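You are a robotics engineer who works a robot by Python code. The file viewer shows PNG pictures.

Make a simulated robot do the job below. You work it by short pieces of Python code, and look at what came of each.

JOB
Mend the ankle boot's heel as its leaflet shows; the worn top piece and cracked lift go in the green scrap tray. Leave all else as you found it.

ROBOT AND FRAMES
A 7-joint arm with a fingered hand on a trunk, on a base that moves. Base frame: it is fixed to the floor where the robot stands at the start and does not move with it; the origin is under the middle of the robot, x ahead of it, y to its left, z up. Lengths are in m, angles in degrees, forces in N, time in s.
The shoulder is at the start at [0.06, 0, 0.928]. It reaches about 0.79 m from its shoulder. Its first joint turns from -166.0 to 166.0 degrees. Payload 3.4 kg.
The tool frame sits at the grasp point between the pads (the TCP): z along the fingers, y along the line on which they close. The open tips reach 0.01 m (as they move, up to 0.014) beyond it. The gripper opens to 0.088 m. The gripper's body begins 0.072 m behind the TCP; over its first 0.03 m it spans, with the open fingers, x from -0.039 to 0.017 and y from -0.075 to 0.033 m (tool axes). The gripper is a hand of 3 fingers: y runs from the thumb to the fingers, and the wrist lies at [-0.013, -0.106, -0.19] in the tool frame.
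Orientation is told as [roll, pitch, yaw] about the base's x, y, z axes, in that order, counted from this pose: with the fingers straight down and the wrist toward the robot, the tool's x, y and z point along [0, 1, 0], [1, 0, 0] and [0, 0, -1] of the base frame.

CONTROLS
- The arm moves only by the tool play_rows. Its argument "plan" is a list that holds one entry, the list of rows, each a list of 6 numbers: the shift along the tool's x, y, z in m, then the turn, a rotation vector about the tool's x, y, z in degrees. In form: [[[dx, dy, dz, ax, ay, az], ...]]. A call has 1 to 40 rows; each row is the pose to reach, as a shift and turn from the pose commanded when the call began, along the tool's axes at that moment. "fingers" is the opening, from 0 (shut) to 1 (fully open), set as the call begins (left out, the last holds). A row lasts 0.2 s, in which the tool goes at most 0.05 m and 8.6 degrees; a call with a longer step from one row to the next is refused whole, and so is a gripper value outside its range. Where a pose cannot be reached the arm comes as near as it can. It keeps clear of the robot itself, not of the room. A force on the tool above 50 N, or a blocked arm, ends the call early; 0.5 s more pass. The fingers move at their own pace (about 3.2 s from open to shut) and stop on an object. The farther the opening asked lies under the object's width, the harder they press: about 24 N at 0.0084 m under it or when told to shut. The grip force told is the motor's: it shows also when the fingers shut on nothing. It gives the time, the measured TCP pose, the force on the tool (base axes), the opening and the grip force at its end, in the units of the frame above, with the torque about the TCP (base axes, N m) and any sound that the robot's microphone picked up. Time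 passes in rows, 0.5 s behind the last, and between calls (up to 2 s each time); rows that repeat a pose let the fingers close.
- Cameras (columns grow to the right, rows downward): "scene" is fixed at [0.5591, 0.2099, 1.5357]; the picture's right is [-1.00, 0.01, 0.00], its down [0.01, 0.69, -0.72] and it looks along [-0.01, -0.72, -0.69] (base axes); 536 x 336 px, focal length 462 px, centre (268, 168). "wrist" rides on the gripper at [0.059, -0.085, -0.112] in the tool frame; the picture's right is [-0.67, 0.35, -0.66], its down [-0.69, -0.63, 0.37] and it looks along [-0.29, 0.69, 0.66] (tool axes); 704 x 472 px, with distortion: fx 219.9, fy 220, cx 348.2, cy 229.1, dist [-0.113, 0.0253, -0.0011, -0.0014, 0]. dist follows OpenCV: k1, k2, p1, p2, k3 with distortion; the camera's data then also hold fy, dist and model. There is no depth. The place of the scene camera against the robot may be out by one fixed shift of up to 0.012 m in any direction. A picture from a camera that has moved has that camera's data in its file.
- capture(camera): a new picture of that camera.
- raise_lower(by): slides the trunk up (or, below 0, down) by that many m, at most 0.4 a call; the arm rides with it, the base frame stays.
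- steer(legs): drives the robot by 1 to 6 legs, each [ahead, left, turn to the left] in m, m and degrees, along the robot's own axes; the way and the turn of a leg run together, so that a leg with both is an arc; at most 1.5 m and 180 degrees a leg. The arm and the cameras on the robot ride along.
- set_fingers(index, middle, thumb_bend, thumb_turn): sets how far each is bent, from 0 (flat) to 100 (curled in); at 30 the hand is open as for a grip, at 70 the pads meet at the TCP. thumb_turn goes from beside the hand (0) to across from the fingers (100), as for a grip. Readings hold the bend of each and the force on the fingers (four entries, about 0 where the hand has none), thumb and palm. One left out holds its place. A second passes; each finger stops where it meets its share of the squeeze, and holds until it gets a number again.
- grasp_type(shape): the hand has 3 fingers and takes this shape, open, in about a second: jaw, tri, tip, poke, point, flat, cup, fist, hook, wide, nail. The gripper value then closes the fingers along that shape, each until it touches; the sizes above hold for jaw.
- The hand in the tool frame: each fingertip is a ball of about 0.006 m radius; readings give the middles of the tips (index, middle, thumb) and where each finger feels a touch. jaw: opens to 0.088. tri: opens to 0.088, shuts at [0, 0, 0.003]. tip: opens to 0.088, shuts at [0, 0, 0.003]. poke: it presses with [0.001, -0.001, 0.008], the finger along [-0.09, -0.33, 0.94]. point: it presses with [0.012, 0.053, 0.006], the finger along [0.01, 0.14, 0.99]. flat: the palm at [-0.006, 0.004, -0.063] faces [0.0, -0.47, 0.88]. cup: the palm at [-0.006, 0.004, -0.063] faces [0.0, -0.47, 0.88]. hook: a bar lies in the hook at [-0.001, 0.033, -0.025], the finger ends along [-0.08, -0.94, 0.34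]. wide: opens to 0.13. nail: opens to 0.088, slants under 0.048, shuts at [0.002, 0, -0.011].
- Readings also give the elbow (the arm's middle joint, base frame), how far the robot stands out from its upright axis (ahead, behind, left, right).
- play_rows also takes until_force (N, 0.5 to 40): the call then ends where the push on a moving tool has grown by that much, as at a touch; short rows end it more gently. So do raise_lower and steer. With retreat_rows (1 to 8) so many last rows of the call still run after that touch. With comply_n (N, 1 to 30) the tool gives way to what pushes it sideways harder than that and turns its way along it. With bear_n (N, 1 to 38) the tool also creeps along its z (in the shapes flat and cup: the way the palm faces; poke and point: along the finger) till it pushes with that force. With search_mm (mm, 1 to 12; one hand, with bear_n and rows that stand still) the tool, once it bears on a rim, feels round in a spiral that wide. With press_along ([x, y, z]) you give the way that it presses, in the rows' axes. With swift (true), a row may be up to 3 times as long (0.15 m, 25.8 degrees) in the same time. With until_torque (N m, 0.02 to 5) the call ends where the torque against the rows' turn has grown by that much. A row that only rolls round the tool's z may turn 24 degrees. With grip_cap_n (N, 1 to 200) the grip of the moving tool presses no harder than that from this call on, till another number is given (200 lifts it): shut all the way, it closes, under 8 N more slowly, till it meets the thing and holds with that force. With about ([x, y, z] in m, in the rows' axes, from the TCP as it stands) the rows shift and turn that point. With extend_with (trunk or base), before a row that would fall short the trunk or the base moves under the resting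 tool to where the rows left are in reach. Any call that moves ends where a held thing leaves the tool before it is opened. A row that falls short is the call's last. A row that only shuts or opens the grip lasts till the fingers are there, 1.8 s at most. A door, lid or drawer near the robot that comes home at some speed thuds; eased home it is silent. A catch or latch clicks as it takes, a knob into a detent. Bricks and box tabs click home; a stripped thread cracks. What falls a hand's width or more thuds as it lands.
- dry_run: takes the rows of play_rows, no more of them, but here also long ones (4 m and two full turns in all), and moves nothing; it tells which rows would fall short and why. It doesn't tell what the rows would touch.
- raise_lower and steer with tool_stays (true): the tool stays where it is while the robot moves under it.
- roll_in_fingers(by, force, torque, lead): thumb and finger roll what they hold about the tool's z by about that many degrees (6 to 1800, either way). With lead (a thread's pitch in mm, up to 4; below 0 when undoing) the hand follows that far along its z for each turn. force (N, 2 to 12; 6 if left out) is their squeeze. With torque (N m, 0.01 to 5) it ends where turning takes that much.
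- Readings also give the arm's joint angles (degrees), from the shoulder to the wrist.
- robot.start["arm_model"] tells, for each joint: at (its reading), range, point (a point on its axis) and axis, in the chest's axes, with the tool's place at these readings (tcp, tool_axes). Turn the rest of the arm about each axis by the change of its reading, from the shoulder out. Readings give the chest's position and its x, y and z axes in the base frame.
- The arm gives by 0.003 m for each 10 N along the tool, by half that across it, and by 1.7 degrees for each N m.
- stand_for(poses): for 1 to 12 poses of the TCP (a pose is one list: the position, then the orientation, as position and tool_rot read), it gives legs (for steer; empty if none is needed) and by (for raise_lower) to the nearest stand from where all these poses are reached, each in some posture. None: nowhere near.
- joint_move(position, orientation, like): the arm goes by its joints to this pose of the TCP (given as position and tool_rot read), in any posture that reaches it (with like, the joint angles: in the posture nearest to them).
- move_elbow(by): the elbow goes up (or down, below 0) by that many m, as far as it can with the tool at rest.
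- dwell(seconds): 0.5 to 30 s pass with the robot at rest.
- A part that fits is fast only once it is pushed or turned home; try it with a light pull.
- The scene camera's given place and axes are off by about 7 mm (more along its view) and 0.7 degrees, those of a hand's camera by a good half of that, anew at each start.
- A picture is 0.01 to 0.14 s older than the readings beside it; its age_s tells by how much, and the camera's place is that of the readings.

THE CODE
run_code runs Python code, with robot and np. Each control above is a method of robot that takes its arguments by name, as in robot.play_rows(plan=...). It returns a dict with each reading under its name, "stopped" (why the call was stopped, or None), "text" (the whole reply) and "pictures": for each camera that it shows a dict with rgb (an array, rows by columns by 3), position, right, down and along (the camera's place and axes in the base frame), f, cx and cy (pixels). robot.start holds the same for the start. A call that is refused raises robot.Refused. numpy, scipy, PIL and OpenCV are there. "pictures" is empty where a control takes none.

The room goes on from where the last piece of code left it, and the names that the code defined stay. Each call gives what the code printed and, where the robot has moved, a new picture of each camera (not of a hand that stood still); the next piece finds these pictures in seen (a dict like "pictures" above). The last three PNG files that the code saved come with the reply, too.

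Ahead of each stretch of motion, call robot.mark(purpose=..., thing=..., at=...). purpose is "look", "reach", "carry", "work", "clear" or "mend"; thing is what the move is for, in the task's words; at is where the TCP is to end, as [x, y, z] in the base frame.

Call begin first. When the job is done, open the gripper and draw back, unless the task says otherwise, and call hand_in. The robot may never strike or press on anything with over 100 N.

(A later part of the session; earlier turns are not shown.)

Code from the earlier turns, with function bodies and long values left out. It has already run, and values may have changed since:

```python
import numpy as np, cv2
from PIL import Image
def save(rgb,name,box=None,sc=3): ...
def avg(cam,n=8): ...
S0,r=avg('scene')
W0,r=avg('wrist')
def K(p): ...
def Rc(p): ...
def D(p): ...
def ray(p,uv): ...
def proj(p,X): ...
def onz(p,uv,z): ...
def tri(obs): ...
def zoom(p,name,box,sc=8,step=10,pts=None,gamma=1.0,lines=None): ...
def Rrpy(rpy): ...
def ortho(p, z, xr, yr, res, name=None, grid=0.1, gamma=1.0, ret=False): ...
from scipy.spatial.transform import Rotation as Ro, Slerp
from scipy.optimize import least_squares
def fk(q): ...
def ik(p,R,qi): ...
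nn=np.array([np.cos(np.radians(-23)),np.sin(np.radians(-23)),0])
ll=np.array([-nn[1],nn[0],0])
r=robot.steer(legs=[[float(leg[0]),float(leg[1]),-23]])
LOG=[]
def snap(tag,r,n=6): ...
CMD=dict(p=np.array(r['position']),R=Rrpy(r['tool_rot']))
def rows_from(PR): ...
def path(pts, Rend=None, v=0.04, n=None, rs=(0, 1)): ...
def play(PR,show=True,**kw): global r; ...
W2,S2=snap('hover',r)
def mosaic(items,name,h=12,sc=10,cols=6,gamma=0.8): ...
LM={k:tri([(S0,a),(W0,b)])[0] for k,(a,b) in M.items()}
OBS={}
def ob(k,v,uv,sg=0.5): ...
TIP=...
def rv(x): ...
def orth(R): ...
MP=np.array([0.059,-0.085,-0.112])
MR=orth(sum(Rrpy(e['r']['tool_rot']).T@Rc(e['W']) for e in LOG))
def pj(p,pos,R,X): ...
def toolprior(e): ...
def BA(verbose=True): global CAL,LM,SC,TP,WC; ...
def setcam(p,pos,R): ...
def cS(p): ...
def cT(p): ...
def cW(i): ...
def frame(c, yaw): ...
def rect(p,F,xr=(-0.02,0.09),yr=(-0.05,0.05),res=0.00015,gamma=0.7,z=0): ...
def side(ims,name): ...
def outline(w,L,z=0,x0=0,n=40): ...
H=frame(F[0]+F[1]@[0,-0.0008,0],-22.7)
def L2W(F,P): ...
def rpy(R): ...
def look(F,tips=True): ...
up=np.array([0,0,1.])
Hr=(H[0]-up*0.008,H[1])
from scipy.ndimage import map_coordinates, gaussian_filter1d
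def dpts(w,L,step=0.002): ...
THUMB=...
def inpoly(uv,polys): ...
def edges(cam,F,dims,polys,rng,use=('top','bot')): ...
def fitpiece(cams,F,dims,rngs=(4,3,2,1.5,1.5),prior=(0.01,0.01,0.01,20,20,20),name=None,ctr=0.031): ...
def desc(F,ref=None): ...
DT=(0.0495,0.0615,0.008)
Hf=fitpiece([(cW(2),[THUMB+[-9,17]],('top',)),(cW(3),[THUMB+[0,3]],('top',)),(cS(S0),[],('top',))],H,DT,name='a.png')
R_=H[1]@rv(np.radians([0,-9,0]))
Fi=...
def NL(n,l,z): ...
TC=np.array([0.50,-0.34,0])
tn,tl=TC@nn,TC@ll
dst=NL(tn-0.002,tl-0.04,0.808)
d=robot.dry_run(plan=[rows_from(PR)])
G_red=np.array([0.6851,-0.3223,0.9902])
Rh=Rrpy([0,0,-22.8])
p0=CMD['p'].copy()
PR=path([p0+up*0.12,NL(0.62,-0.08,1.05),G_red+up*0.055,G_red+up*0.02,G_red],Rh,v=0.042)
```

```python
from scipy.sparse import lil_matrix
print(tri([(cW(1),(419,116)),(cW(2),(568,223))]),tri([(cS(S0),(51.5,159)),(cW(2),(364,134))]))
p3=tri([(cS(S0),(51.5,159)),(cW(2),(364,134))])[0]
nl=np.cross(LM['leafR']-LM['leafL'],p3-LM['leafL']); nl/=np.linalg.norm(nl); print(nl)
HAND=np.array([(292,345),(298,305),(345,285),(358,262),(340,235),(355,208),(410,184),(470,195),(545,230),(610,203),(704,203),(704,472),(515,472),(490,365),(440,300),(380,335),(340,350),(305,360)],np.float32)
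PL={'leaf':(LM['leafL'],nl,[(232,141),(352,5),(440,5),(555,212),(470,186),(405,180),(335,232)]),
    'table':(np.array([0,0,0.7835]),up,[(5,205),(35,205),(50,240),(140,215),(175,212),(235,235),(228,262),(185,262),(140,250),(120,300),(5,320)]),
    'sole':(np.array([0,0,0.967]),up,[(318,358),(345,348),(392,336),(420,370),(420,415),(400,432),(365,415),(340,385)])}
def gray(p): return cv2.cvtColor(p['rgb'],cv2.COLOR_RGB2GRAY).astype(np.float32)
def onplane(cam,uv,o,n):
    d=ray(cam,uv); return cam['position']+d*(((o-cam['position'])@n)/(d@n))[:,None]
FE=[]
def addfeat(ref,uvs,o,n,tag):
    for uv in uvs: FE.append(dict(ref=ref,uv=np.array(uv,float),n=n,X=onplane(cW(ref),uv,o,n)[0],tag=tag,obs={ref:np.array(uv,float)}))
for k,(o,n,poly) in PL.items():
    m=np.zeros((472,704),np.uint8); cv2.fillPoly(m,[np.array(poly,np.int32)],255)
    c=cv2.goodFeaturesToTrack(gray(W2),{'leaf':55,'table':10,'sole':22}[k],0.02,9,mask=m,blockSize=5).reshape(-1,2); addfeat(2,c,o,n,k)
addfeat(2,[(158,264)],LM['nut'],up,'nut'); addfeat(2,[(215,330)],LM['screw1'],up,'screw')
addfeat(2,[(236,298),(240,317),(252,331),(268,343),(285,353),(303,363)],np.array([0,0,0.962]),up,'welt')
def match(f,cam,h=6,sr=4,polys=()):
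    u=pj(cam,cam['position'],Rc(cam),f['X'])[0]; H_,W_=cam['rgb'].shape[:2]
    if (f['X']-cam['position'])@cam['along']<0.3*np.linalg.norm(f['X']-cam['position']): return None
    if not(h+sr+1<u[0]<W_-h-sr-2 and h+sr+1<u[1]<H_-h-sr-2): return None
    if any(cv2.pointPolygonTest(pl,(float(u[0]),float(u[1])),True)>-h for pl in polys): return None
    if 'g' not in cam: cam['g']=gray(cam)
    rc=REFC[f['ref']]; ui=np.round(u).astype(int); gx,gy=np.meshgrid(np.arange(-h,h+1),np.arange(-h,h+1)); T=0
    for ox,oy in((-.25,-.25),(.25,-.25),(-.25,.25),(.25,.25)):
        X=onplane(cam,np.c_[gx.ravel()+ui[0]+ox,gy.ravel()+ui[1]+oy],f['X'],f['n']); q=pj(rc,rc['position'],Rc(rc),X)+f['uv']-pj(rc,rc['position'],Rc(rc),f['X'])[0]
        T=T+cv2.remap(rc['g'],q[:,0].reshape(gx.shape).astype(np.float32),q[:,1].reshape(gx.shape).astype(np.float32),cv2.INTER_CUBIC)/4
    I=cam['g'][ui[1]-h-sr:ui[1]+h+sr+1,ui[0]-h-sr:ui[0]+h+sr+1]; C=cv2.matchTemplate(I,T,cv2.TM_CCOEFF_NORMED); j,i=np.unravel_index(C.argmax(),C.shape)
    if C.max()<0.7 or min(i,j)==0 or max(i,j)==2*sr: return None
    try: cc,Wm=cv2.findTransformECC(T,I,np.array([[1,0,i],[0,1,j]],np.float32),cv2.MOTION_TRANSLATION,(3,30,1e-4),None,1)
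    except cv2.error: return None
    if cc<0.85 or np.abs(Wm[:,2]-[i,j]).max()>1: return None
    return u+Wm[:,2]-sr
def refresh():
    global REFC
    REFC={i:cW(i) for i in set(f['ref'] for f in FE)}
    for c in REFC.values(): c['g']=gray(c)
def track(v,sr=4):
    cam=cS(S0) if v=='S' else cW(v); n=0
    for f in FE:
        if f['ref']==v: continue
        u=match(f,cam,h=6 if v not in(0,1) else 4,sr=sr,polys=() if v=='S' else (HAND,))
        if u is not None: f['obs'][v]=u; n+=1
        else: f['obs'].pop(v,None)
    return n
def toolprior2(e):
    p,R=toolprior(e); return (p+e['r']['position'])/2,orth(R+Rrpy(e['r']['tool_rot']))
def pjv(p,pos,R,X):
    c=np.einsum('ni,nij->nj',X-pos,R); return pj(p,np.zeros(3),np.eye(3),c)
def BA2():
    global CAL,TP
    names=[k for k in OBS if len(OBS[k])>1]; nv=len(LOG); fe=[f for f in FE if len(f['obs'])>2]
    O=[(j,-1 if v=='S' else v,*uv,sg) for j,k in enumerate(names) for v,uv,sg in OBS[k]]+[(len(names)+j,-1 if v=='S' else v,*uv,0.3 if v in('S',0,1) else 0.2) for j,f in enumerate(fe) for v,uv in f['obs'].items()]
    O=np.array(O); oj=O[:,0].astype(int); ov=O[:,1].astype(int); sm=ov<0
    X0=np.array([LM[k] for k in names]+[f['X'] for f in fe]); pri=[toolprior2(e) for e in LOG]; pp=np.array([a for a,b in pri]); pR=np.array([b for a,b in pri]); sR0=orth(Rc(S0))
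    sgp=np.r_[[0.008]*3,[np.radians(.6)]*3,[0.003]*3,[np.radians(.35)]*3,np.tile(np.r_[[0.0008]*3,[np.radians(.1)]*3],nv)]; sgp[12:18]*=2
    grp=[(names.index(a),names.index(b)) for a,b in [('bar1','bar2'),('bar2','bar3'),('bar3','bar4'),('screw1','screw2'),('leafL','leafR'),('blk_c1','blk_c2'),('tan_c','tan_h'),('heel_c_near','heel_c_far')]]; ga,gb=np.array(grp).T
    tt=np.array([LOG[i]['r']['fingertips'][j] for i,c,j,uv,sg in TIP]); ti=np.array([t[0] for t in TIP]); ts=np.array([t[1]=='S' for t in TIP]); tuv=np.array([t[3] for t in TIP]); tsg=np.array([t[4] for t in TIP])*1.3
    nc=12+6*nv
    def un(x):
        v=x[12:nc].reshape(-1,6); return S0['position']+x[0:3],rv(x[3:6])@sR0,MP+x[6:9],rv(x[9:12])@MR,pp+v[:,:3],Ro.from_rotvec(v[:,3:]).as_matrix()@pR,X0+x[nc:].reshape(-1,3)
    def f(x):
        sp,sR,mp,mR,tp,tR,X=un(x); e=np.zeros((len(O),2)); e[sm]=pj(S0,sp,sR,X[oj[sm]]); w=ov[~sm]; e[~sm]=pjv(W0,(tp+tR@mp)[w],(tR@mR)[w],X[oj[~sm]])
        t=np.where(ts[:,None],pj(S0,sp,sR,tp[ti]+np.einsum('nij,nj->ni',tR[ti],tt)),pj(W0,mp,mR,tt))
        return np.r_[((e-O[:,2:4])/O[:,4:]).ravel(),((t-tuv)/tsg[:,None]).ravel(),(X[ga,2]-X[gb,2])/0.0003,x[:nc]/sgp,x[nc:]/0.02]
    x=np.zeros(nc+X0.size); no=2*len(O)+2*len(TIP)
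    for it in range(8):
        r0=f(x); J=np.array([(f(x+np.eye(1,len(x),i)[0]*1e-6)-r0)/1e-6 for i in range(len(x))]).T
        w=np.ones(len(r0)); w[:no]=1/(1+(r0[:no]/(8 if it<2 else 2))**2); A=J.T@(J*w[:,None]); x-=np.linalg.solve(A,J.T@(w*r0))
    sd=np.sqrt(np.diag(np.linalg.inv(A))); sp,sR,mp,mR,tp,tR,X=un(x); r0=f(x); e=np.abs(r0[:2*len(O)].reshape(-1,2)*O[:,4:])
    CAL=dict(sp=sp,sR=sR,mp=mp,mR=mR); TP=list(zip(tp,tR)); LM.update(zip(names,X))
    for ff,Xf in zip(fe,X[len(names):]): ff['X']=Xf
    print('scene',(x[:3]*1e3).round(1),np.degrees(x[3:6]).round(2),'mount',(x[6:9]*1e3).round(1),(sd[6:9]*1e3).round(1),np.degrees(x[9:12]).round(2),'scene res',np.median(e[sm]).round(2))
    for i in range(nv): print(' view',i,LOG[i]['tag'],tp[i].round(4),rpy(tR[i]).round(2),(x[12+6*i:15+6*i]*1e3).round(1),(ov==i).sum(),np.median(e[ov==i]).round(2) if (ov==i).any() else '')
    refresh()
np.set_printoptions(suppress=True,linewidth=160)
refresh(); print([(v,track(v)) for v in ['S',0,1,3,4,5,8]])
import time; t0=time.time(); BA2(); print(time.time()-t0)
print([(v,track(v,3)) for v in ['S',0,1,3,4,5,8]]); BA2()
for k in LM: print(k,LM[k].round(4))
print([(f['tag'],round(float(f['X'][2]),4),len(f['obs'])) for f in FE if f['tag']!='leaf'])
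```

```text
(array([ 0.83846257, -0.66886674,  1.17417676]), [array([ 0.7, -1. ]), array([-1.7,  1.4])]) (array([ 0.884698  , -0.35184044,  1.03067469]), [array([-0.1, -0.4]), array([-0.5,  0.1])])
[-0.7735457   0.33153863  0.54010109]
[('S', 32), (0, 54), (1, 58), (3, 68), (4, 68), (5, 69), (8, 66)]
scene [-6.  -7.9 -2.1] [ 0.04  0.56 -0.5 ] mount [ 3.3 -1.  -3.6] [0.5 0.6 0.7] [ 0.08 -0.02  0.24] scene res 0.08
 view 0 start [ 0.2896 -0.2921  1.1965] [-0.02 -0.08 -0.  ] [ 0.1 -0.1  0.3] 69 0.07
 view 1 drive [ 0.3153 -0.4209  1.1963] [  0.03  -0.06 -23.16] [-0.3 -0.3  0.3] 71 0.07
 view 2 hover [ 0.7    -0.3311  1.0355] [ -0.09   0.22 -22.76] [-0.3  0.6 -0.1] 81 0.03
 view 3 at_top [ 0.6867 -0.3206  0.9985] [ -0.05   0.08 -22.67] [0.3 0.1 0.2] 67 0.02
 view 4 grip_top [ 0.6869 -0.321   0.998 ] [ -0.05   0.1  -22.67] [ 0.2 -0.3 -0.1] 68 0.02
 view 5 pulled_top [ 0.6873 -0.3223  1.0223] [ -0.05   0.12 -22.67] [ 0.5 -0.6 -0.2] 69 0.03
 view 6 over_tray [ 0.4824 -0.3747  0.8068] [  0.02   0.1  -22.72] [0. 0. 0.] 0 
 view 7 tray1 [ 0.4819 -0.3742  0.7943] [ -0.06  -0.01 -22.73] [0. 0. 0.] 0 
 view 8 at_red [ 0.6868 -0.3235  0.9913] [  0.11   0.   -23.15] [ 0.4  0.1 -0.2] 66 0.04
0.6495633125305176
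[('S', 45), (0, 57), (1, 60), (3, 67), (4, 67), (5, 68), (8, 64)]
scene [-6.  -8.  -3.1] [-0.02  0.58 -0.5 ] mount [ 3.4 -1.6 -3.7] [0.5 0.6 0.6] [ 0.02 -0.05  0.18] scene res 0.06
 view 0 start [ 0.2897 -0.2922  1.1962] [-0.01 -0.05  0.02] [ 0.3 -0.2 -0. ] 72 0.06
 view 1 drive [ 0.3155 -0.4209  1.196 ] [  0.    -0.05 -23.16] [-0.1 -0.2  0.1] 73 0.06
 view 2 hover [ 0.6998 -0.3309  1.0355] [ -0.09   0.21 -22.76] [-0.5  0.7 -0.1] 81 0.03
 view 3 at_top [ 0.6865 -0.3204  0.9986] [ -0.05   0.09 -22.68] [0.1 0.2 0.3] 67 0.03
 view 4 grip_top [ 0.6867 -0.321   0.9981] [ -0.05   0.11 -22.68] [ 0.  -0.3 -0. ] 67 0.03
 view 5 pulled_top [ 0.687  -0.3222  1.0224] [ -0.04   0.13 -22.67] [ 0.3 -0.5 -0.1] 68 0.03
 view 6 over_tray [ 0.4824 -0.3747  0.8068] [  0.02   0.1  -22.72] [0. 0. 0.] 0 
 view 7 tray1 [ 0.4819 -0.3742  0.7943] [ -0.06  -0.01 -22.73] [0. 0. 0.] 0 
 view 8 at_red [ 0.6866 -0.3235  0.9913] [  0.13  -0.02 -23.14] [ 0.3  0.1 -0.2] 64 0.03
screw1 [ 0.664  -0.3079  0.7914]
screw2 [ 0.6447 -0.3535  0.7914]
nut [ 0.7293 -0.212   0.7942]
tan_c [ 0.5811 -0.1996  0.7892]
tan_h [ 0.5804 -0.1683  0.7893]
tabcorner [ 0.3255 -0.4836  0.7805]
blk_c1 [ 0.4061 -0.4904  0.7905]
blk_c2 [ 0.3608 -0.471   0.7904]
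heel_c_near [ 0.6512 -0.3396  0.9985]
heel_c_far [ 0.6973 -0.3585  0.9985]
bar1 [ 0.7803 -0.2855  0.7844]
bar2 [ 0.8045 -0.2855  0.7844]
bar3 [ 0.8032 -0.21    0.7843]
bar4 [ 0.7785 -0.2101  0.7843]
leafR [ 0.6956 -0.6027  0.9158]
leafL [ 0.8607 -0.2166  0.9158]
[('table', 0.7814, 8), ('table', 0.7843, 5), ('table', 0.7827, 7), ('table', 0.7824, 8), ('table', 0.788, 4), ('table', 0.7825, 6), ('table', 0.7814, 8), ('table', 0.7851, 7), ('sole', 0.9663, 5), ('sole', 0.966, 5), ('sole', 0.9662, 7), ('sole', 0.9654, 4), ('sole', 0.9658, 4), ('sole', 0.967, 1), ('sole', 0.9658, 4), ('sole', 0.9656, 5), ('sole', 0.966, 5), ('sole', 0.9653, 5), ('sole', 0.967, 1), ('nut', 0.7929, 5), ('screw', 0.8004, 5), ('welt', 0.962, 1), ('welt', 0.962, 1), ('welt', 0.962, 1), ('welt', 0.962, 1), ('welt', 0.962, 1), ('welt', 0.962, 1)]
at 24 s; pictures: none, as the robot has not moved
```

```python
def localize(i=-1,verbose=True):
    if i<0: i+=len(LOG)
    while len(TP)<len(LOG): TP.append(toolprior2(LOG[len(TP)]))
    p0,R0_=toolprior2(LOG[i]); x=np.zeros(6); fe=[f for f in FE if len(f['obs'])>3 or f.get('ok')]
    for sr in(6,3):
        cam=cW(i); m=[(f,match(f,cam,sr=sr,polys=(HAND,))) for f in fe]; m=[(f,u) for f,u in m if u is not None]
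        if len(m)<6: print('few features',len(m)); return TP[i]
        X=np.array([f['X'] for f,u in m]); U=np.array([u for f,u in m])
        def fn(x):
            R=rv(x[3:])@R0_; return np.r_[((pj(W0,p0+x[:3]+R@CAL['mp'],R@CAL['mR'],X)-U)/0.15).ravel(),x[:3]/0.002,x[3:]/0.004]
        o=least_squares(fn,x,loss='soft_l1',x_scale=1e-3); o=least_squares(fn,o.x,loss='cauchy',x_scale=1e-3); x=o.x; TP[i]=(p0+x[:3],rv(x[3:])@R0_)
    for f,u in m:
        if f['ref']!=i: f['obs'][i]=u
    if verbose: print('loc',i,TP[i][0].round(4),rpy(TP[i][1]).round(2),'n',len(m),'res',(np.median(np.abs(o.fun))*0.15).round(2),'vs reading',(x[:3]*1e3).round(1))
    return TP[i]
H=frame((LM['heel_c_near']+LM['heel_c_far'])/2,-22.8)
flat=(0.01,0.01,0.01,0.001,0.001,5)
Hf=fitpiece([(cW(2),[THUMB+[-9,17]],('top',)),(cW(3),[THUMB+[0,3]],('top',)),(cS(S0),[],('top',))],H,DT,prior=flat,rngs=(2,1.5,1.5)); desc(Hf,H)
Hr=(H[0]-up*0.008,H[1]); DR=(0.052,0.063,0.008)
Hrf=fitpiece([(cW(8),[THUMB+[0,5]],('top','bot')),(cS(LOG[7]['S']),[],('top','bot'))],Hr,DR,prior=flat,rngs=(2,1.5,1.5),name='a.png'); desc(Hrf,H)
side([rect(cW(8),Hr,(-0.01,0.075),(-0.035,0.035),0.0001),rect(cS(LOG[7]['S']),Hr,(-0.01,0.075),(-0.035,0.035),0.0001)],'b.png')
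mosaic([(LOG[8]['W'],(323.7,257.3),'pinA'),(LOG[8]['W'],(353,284),'pinB'),(LOG[7]['S'],(171.3,194),'pinA'),(LOG[7]['S'],(180.3,182),'pinB')],'c.png',h=8,sc=22)
```

```text
fit n [68, 45, 92] med px 0.2 d mm [0.5  0.19 1.19] deg [-0.    0.   -0.31] sd [0.09 0.11 0.18] [0.   0.   0.25]
  mid [31.5   0.19  1.19] euler [-0.    0.   -0.31]
fit n [69, 141] med px 0.19 d mm [-0.23 -0.39 -0.92] deg [-0.   -0.    0.28] sd [0.11 0.17 0.27] [0.   0.   0.38]
  mid [30.77 -0.39 -8.92] euler [-0.   -0.    0.28]
at 24 s; pictures: a.png, b.png, c.png
```

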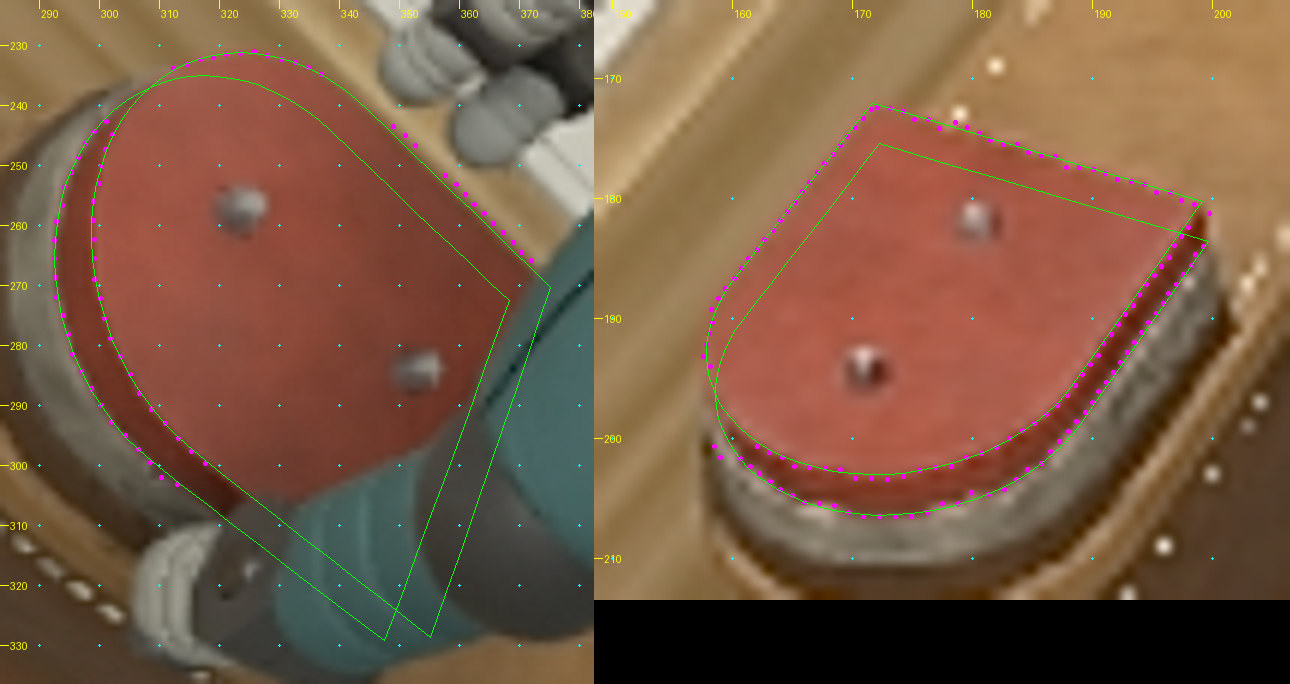

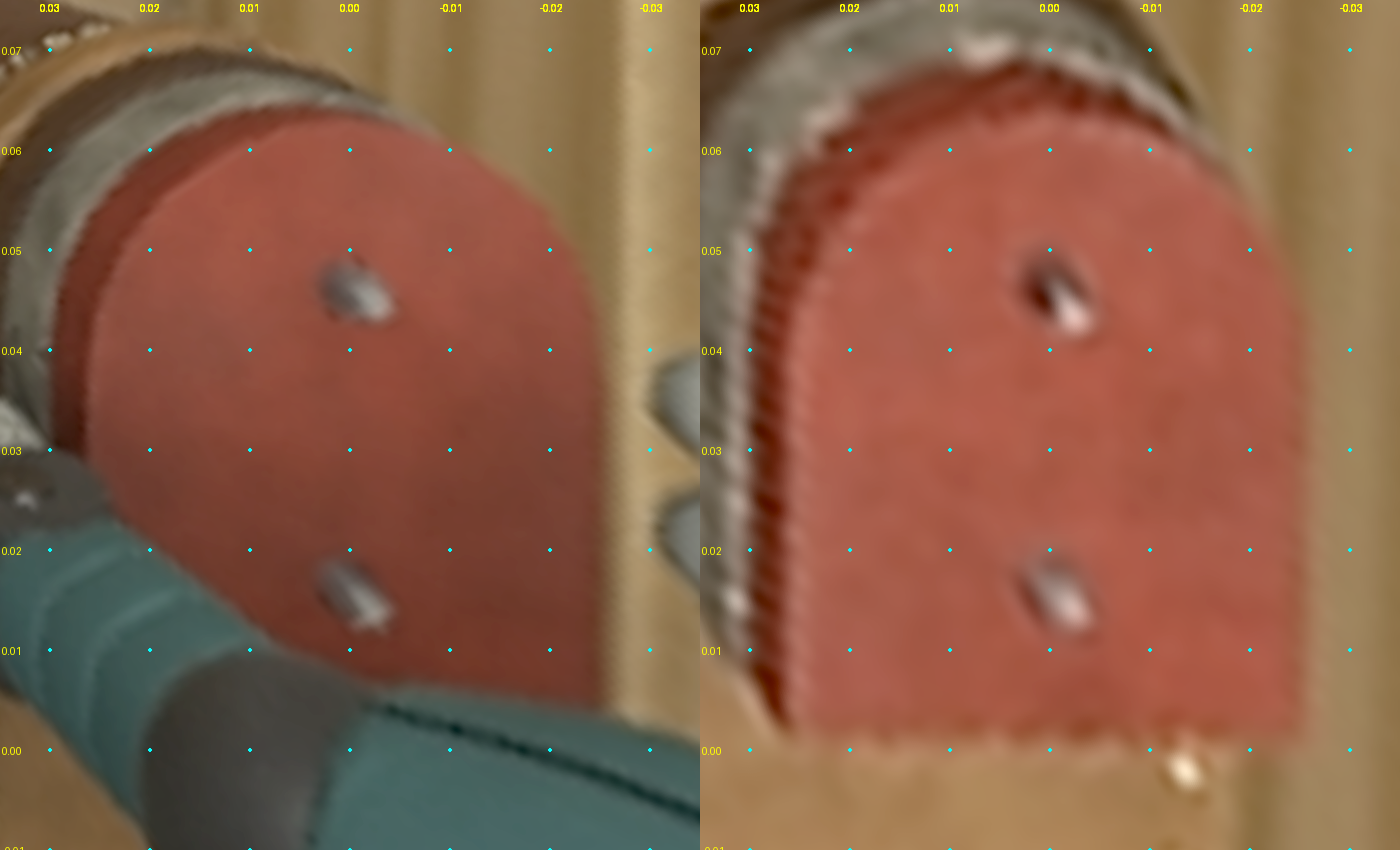

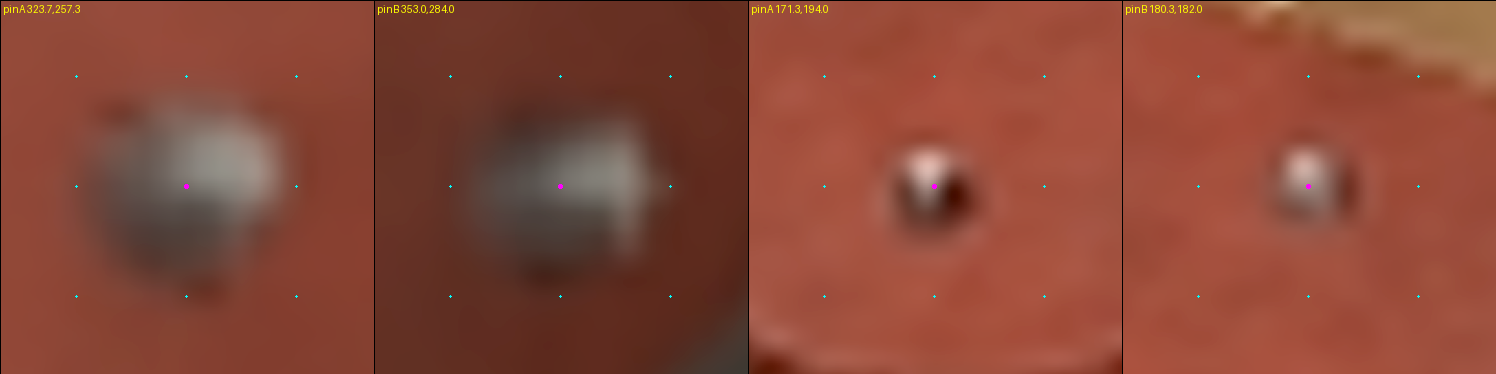

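```python
def inH(i=-1):
    p,R=TP[i]; return ((p-H[0])@H[1]*1e3).round(2)
def brief(): print({k:r.get(k) for k in('t','stopped','position','force','mean force','ft_torque','grip_width','grip_force','finger forces','touch','heard','joint angles')})
g=CMD['p']+H[1]@[0.0005,0.0005,-0.0023]
play([(g,CMD['R'])]*6,fingers=0.36,show=False); brief()
snap('grip_red',r); localize(); print(inH()); look(Hr)
```

```text
{'t': 25.4, 'stopped': None, 'position': [0.6854, -0.321, 0.9885], 'force': [-1.0, 0.4, 0.2], 'mean force': [-0.27, -0.37, 0.18], 'ft_torque': [0.03, 0.02, 0.01], 'grip_width': 0.042, 'grip_force': 24.0, 'finger forces': [15.1, 7.9, 0.0, 0.0, 23.8, 0.0], 'touch': [[0.0041, 0.026, 0.0027], [-0.0104, 0.026, 0.0031], [0.0004, -0.0255, 0.0031]], 'heard': None, 'joint angles': [13.1, 19.5, 5.2, 73.8, 4.7, 50.2, -10.6]}
loc 9 [ 0.6857 -0.3225  0.9894] [  0.12  -0.02 -23.14] n 62 res 0.03 vs reading [-0.2 -0.9  0.3]
[28.89 -0.25 -9.08]
tool [ 0.6857 -0.3225  0.9894] [  0.12  -0.02 -23.14] tips in piece frame [[0.0333, -0.0291, -0.0036], [0.018, -0.029, -0.0041], [0.0297, 0.0296, -0.0037]]
at 25 s; pictures: scene, wrist, a.png, b.png, c.png
```

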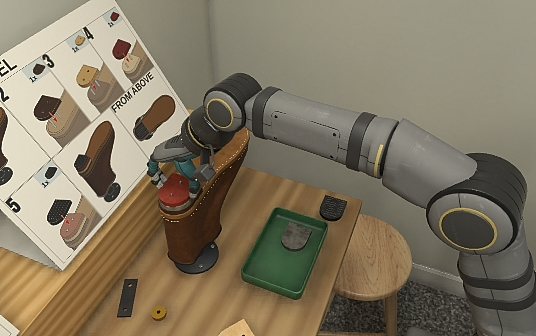

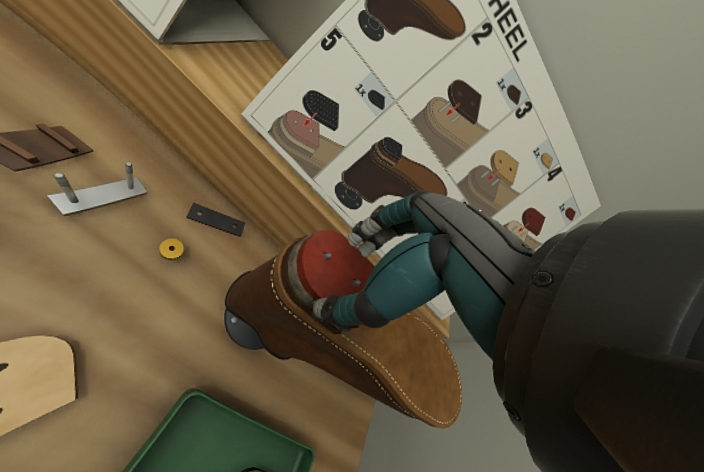

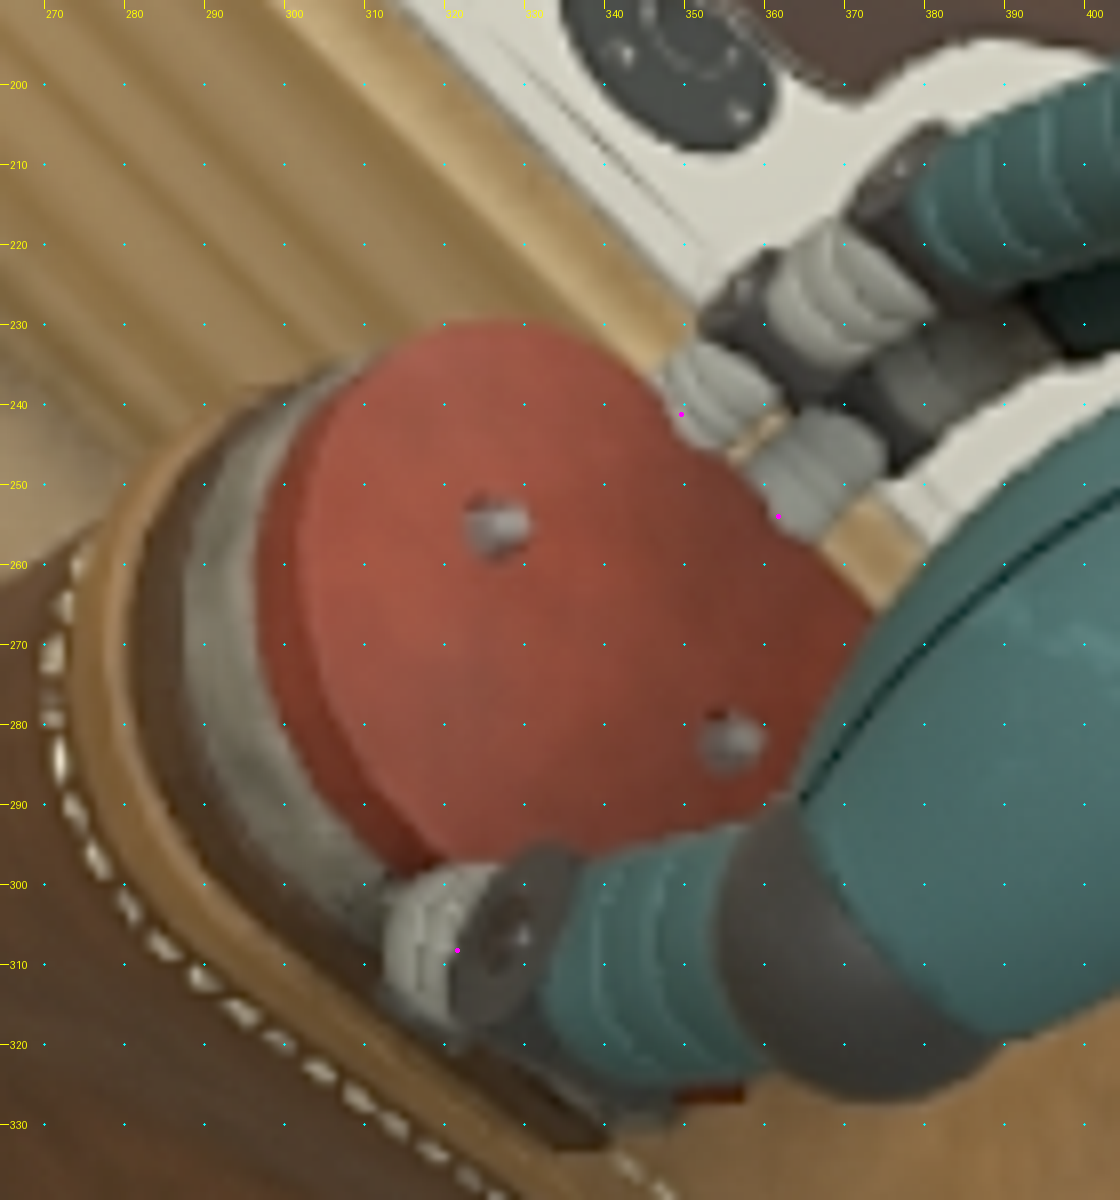

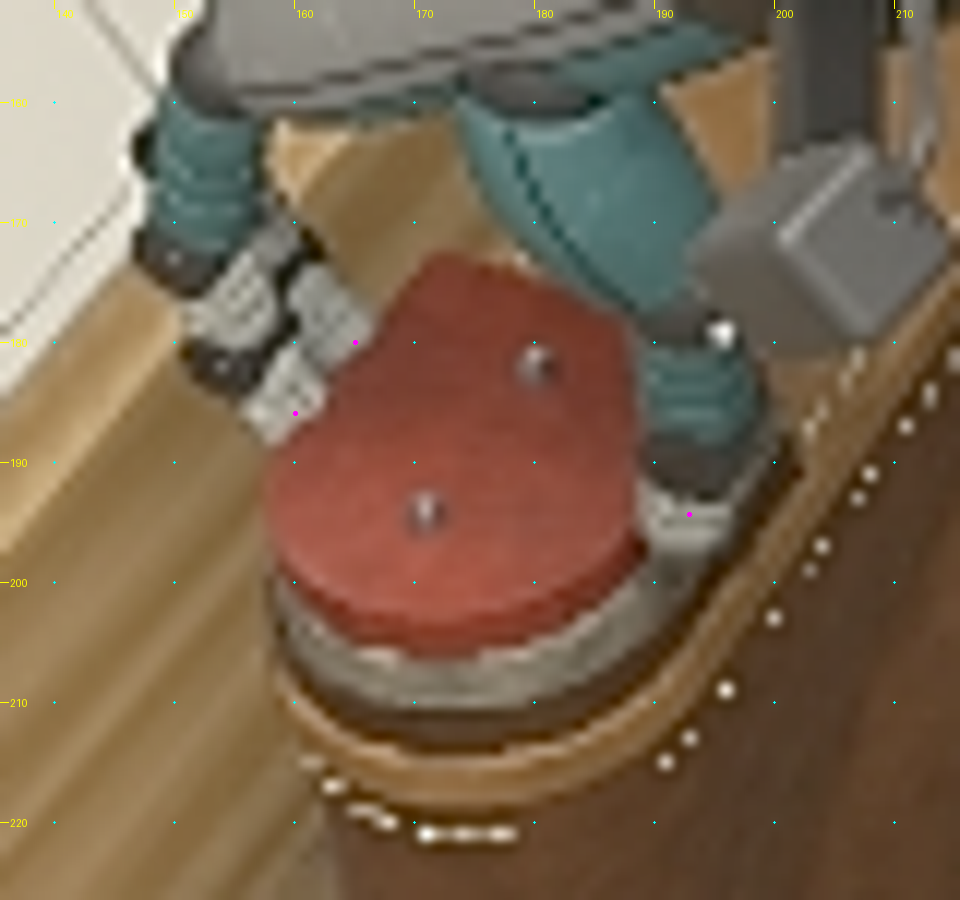

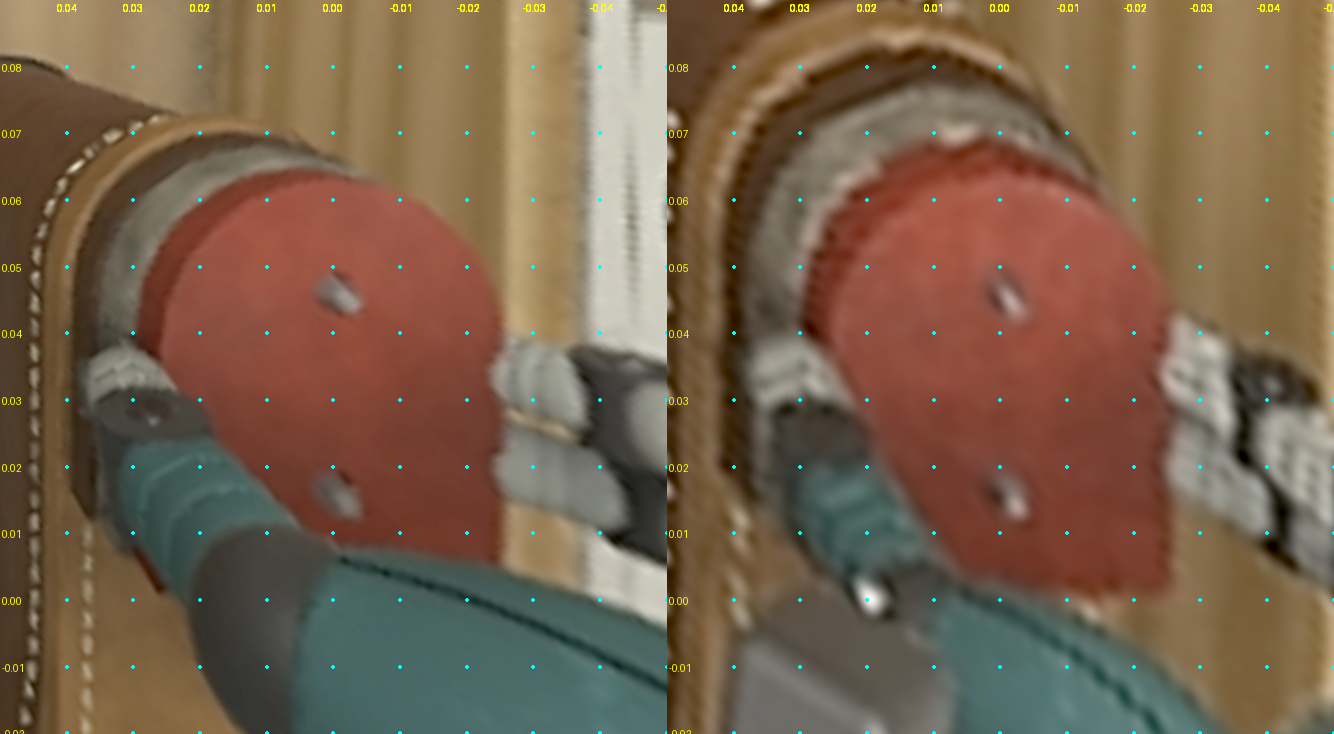

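```python
g=CMD['p'].copy()
robot.mark(purpose='work',thing='red lift (pull off the pins)',at=(g+up*0.028).round(4).tolist())
play([(g+up*z/1000,CMD['R']) for z in (0.7,1.5,2.5,3.5,5,7,9,11,13.5,16.5,20,25,28)],show=False); brief(); print(r['text'][-80:])
snap('pulled_red',r); localize(); print(inH()); Hc=(H[0]-up*0.0165,H[1]); look(Hc)
```

```text
{'t': 28.5, 'stopped': None, 'position': [0.6865, -0.3225, 1.016], 'force': [-0.1, 0.3, -0.3], 'mean force': None, 'ft_torque': [0.01, 0.0, -0.02], 'grip_width': 0.0411, 'grip_force': 23.6, 'finger forces': [15.1, 9.0, 0.0, 0.1, 24.0, 0.1], 'touch': [[0.0033, 0.0254, 0.0029], [-0.0097, 0.026, 0.0035], [-0.0003, -0.0258, 0.003]], 'heard': None, 'joint angles': [12.8, 20.1, 5.0, 67.9, 4.3, 55.5, -9.9]}
axes: [[0.9193, -0.3936, 0.0001], [0.3936, 0.9193, -0.0004], [0.0, 0.0004, 1.0]]
loc 10 [ 0.6854 -0.3226  1.0168] [  0.12  -0.03 -23.14] n 64 res 0.03 vs reading [-0.6 -0.5  0.1]
[28.71 -0.08 18.31]
tool [ 0.6854 -0.3226  1.0168] [  0.12  -0.03 -23.14] tips in piece frame [[0.0331, -0.0289, 0.0323], [0.0178, -0.0288, 0.0318], [0.0279, 0.0292, 0.0315]]
at 28 s; pictures: scene, wrist, a.png, b.png, c.png
```

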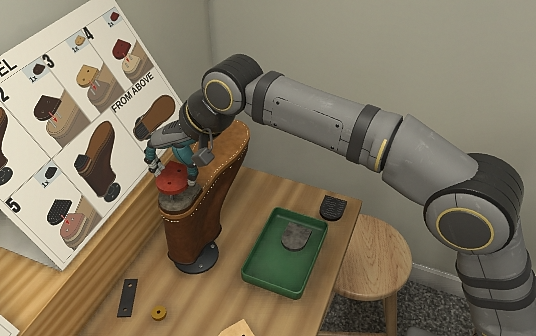

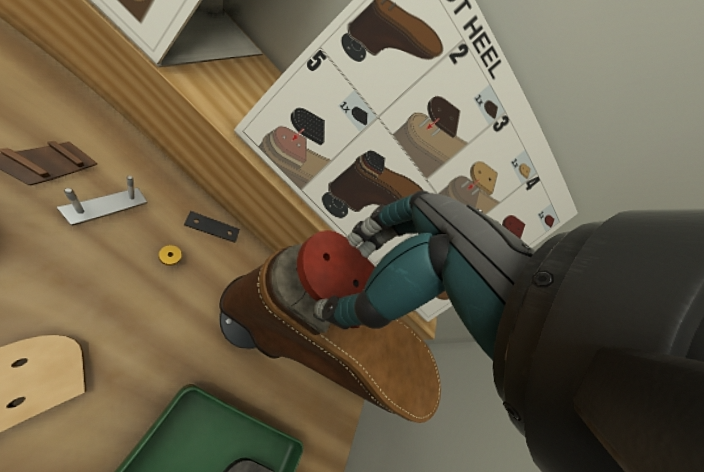

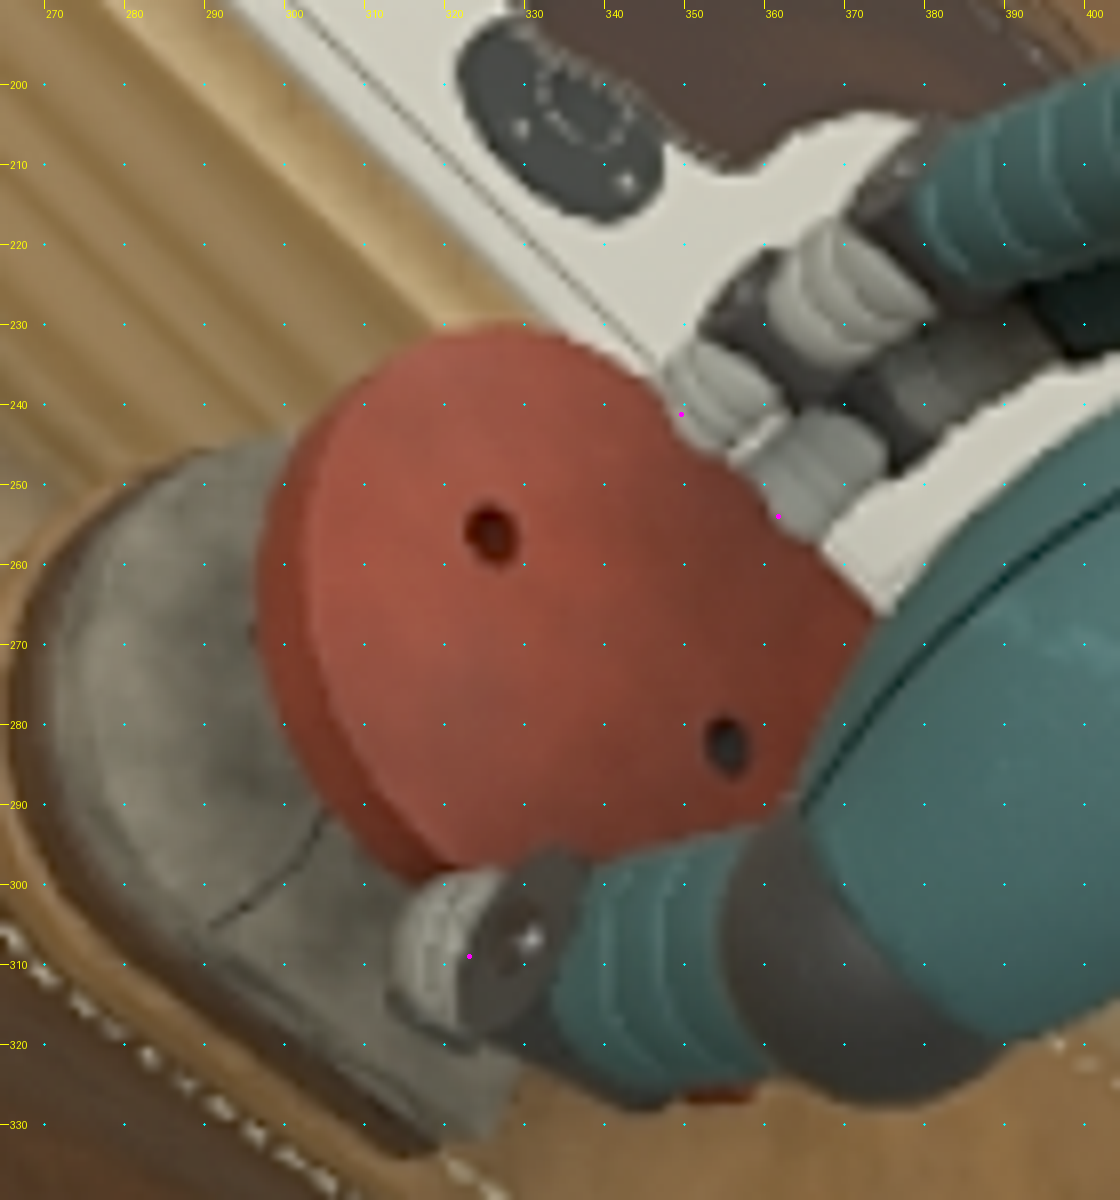

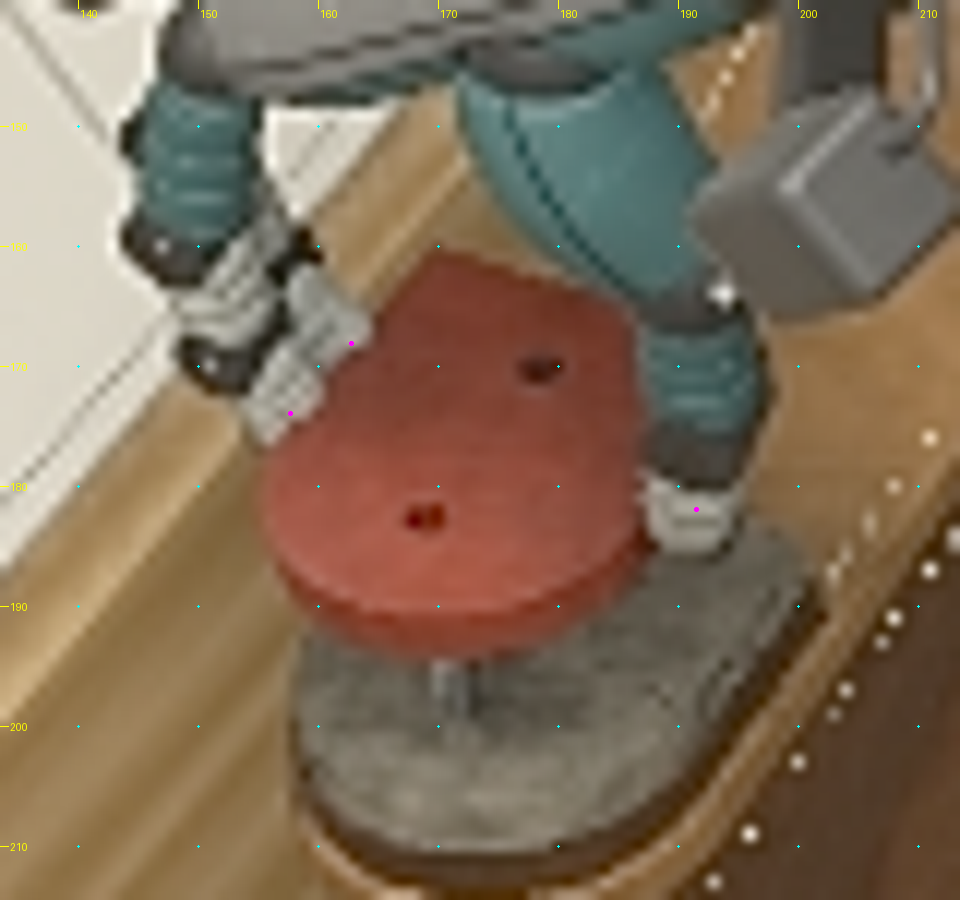

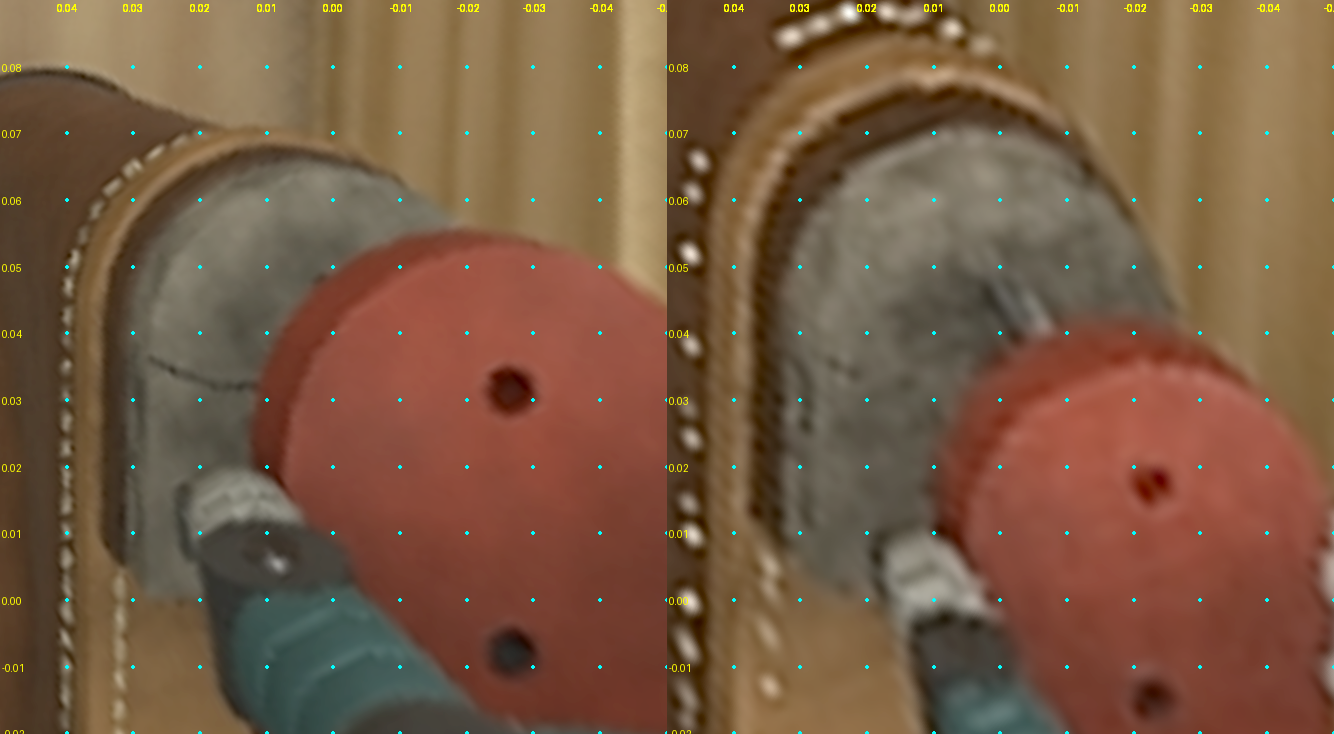

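```python
Hs=(np.r_[H[0][:2],0.966],H[1])
side([rect(cW(2),Hs,(-0.2,0.08),(-0.07,0.07),0.0003),rect(cS(S0),Hs,(-0.2,0.08),(-0.07,0.07),0.0003),rect(cW(1),Hs,(-0.2,0.08),(-0.07,0.07),0.0003)],'a.png')
print([(((f['X']-Hs[0])@Hs[1])*1e3).round(1).tolist() for f in FE if f['tag']=='sole' and len(f['obs'])>3])
def hole(p,uv,rad=6):
    im=p['rgb'].astype(float)[:,:,0]; uv=np.array(uv,float)
    for _ in range(4):
        yy,xx=np.mgrid[int(uv[1])-12:int(uv[1])+13,int(uv[0])-12:int(uv[0])+13]; d=np.hypot(xx-uv[0],yy-uv[1]); v=im[yy,xx]
        ring=(d>rad-0.8)&(d<rad+1); A=np.c_[np.ones(ring.sum()),xx[ring],yy[ring]]; c=np.linalg.lstsq(A,v[ring],rcond=None)[0]; dk=c[0]+c[1]*xx+c[2]*yy-v
        w=np.clip((dk/dk[d<rad].max()-0.15)/0.5,0,1)*(d<rad); uv=np.array([(w*xx).sum(),(w*yy).sum()])/w.sum()
    return uv
hw=[hole(LOG[10]['W'],u) for u in((326,256.5),(355.3,282.7))]; hs=[hole(LOG[10]['S'],u,3.5) for u in((168.8,182.6),(178.5,170.3))]
print(hw,hs)
for a,b in zip(hw,hs):
    X,e=tri([(cW(10),a),(cS(S0),b)]); print(((X-H[0])@H[1]*1e3).round(2),e,((onz(cW(10),a,0.990+0.0274)[0]-H[0])@H[1]*1e3).round(2))
SM=lambda i:[proj(cS(S0),TP[i][0]+np.array([[0.012,-0.02,0.012],[0.012,-0.042,0.012],[-0.05,-0.042,0],[-0.05,0.005,0],[-0.028,0.005,0],[-0.02,-0.012,0]])@TP[i][1].T)]
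FING=np.array([(344,236),(352,228),(378,245),(368,261),(358,258),(346,245)],np.float32)
Fi=fitpiece([(cW(10),[THUMB,FING],('top','bot')),(cS(LOG[10]['S']),SM(10),('top','bot'))],(Hrf[0]+up*0.0274,H[1]),DR,rngs=(2,1.5,1.5),name='b.png'); desc(Fi,H)
Fi=fitpiece([(cW(9),[THUMB,FING],('top','bot')),(cS(LOG[9]['S']),SM(9),('top','bot'))],(Hrf[0],H[1]),DR,rngs=(2,1.5,1.5),name='c.png'); desc(Fi,H)
```

```text
[[-91.3, 36.6, 0.3], [-74.8, 32.7, 0.0], [-54.0, 27.5, 0.2], [-132.8, 41.6, -0.6], [-108.9, 40.6, -0.2], [-164.4, -32.5, -0.2], [-182.5, -23.1, -0.4], [-158.5, 40.6, 0.0], [-195.9, 14.0, -0.7]]
[array([326.00240628, 256.34871399]), array([355.46206377, 282.77612028])] [array([168.95088446, 182.6671859 ]), array([178.45783042, 170.30493424])]
[45.16 -0.84 17.96] [array([ 0.1, -0.1]), array([0. , 0.1])] [45.58 -0.02 18.88]
[14.   -1.89 16.74] [array([ 0., -0.]), array([0., 0.])] [15.45 -0.24 18.88]
fit n [55, 83] med px 0.1 d mm [-0.72 -0.15 -0.4 ] deg [-0.27 -0.06  0.09] sd [0.13 0.19 0.29] [0.38 0.35 0.51]
  mid [30.06 -0.69 18.07] euler [-0.27 -0.06  0.09]
fit n [55, 82] med px 0.19 d mm [-0.06 -0.36 -0.31] deg [-0.33 -0.06 -0.88] sd [0.14 0.23 0.35] [0.46 0.4  0.59]
  mid [30.72 -0.9  -9.24] euler [-0.33 -0.07 -0.88]
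at 28 s; pictures: a.png, b.png, c.png
```

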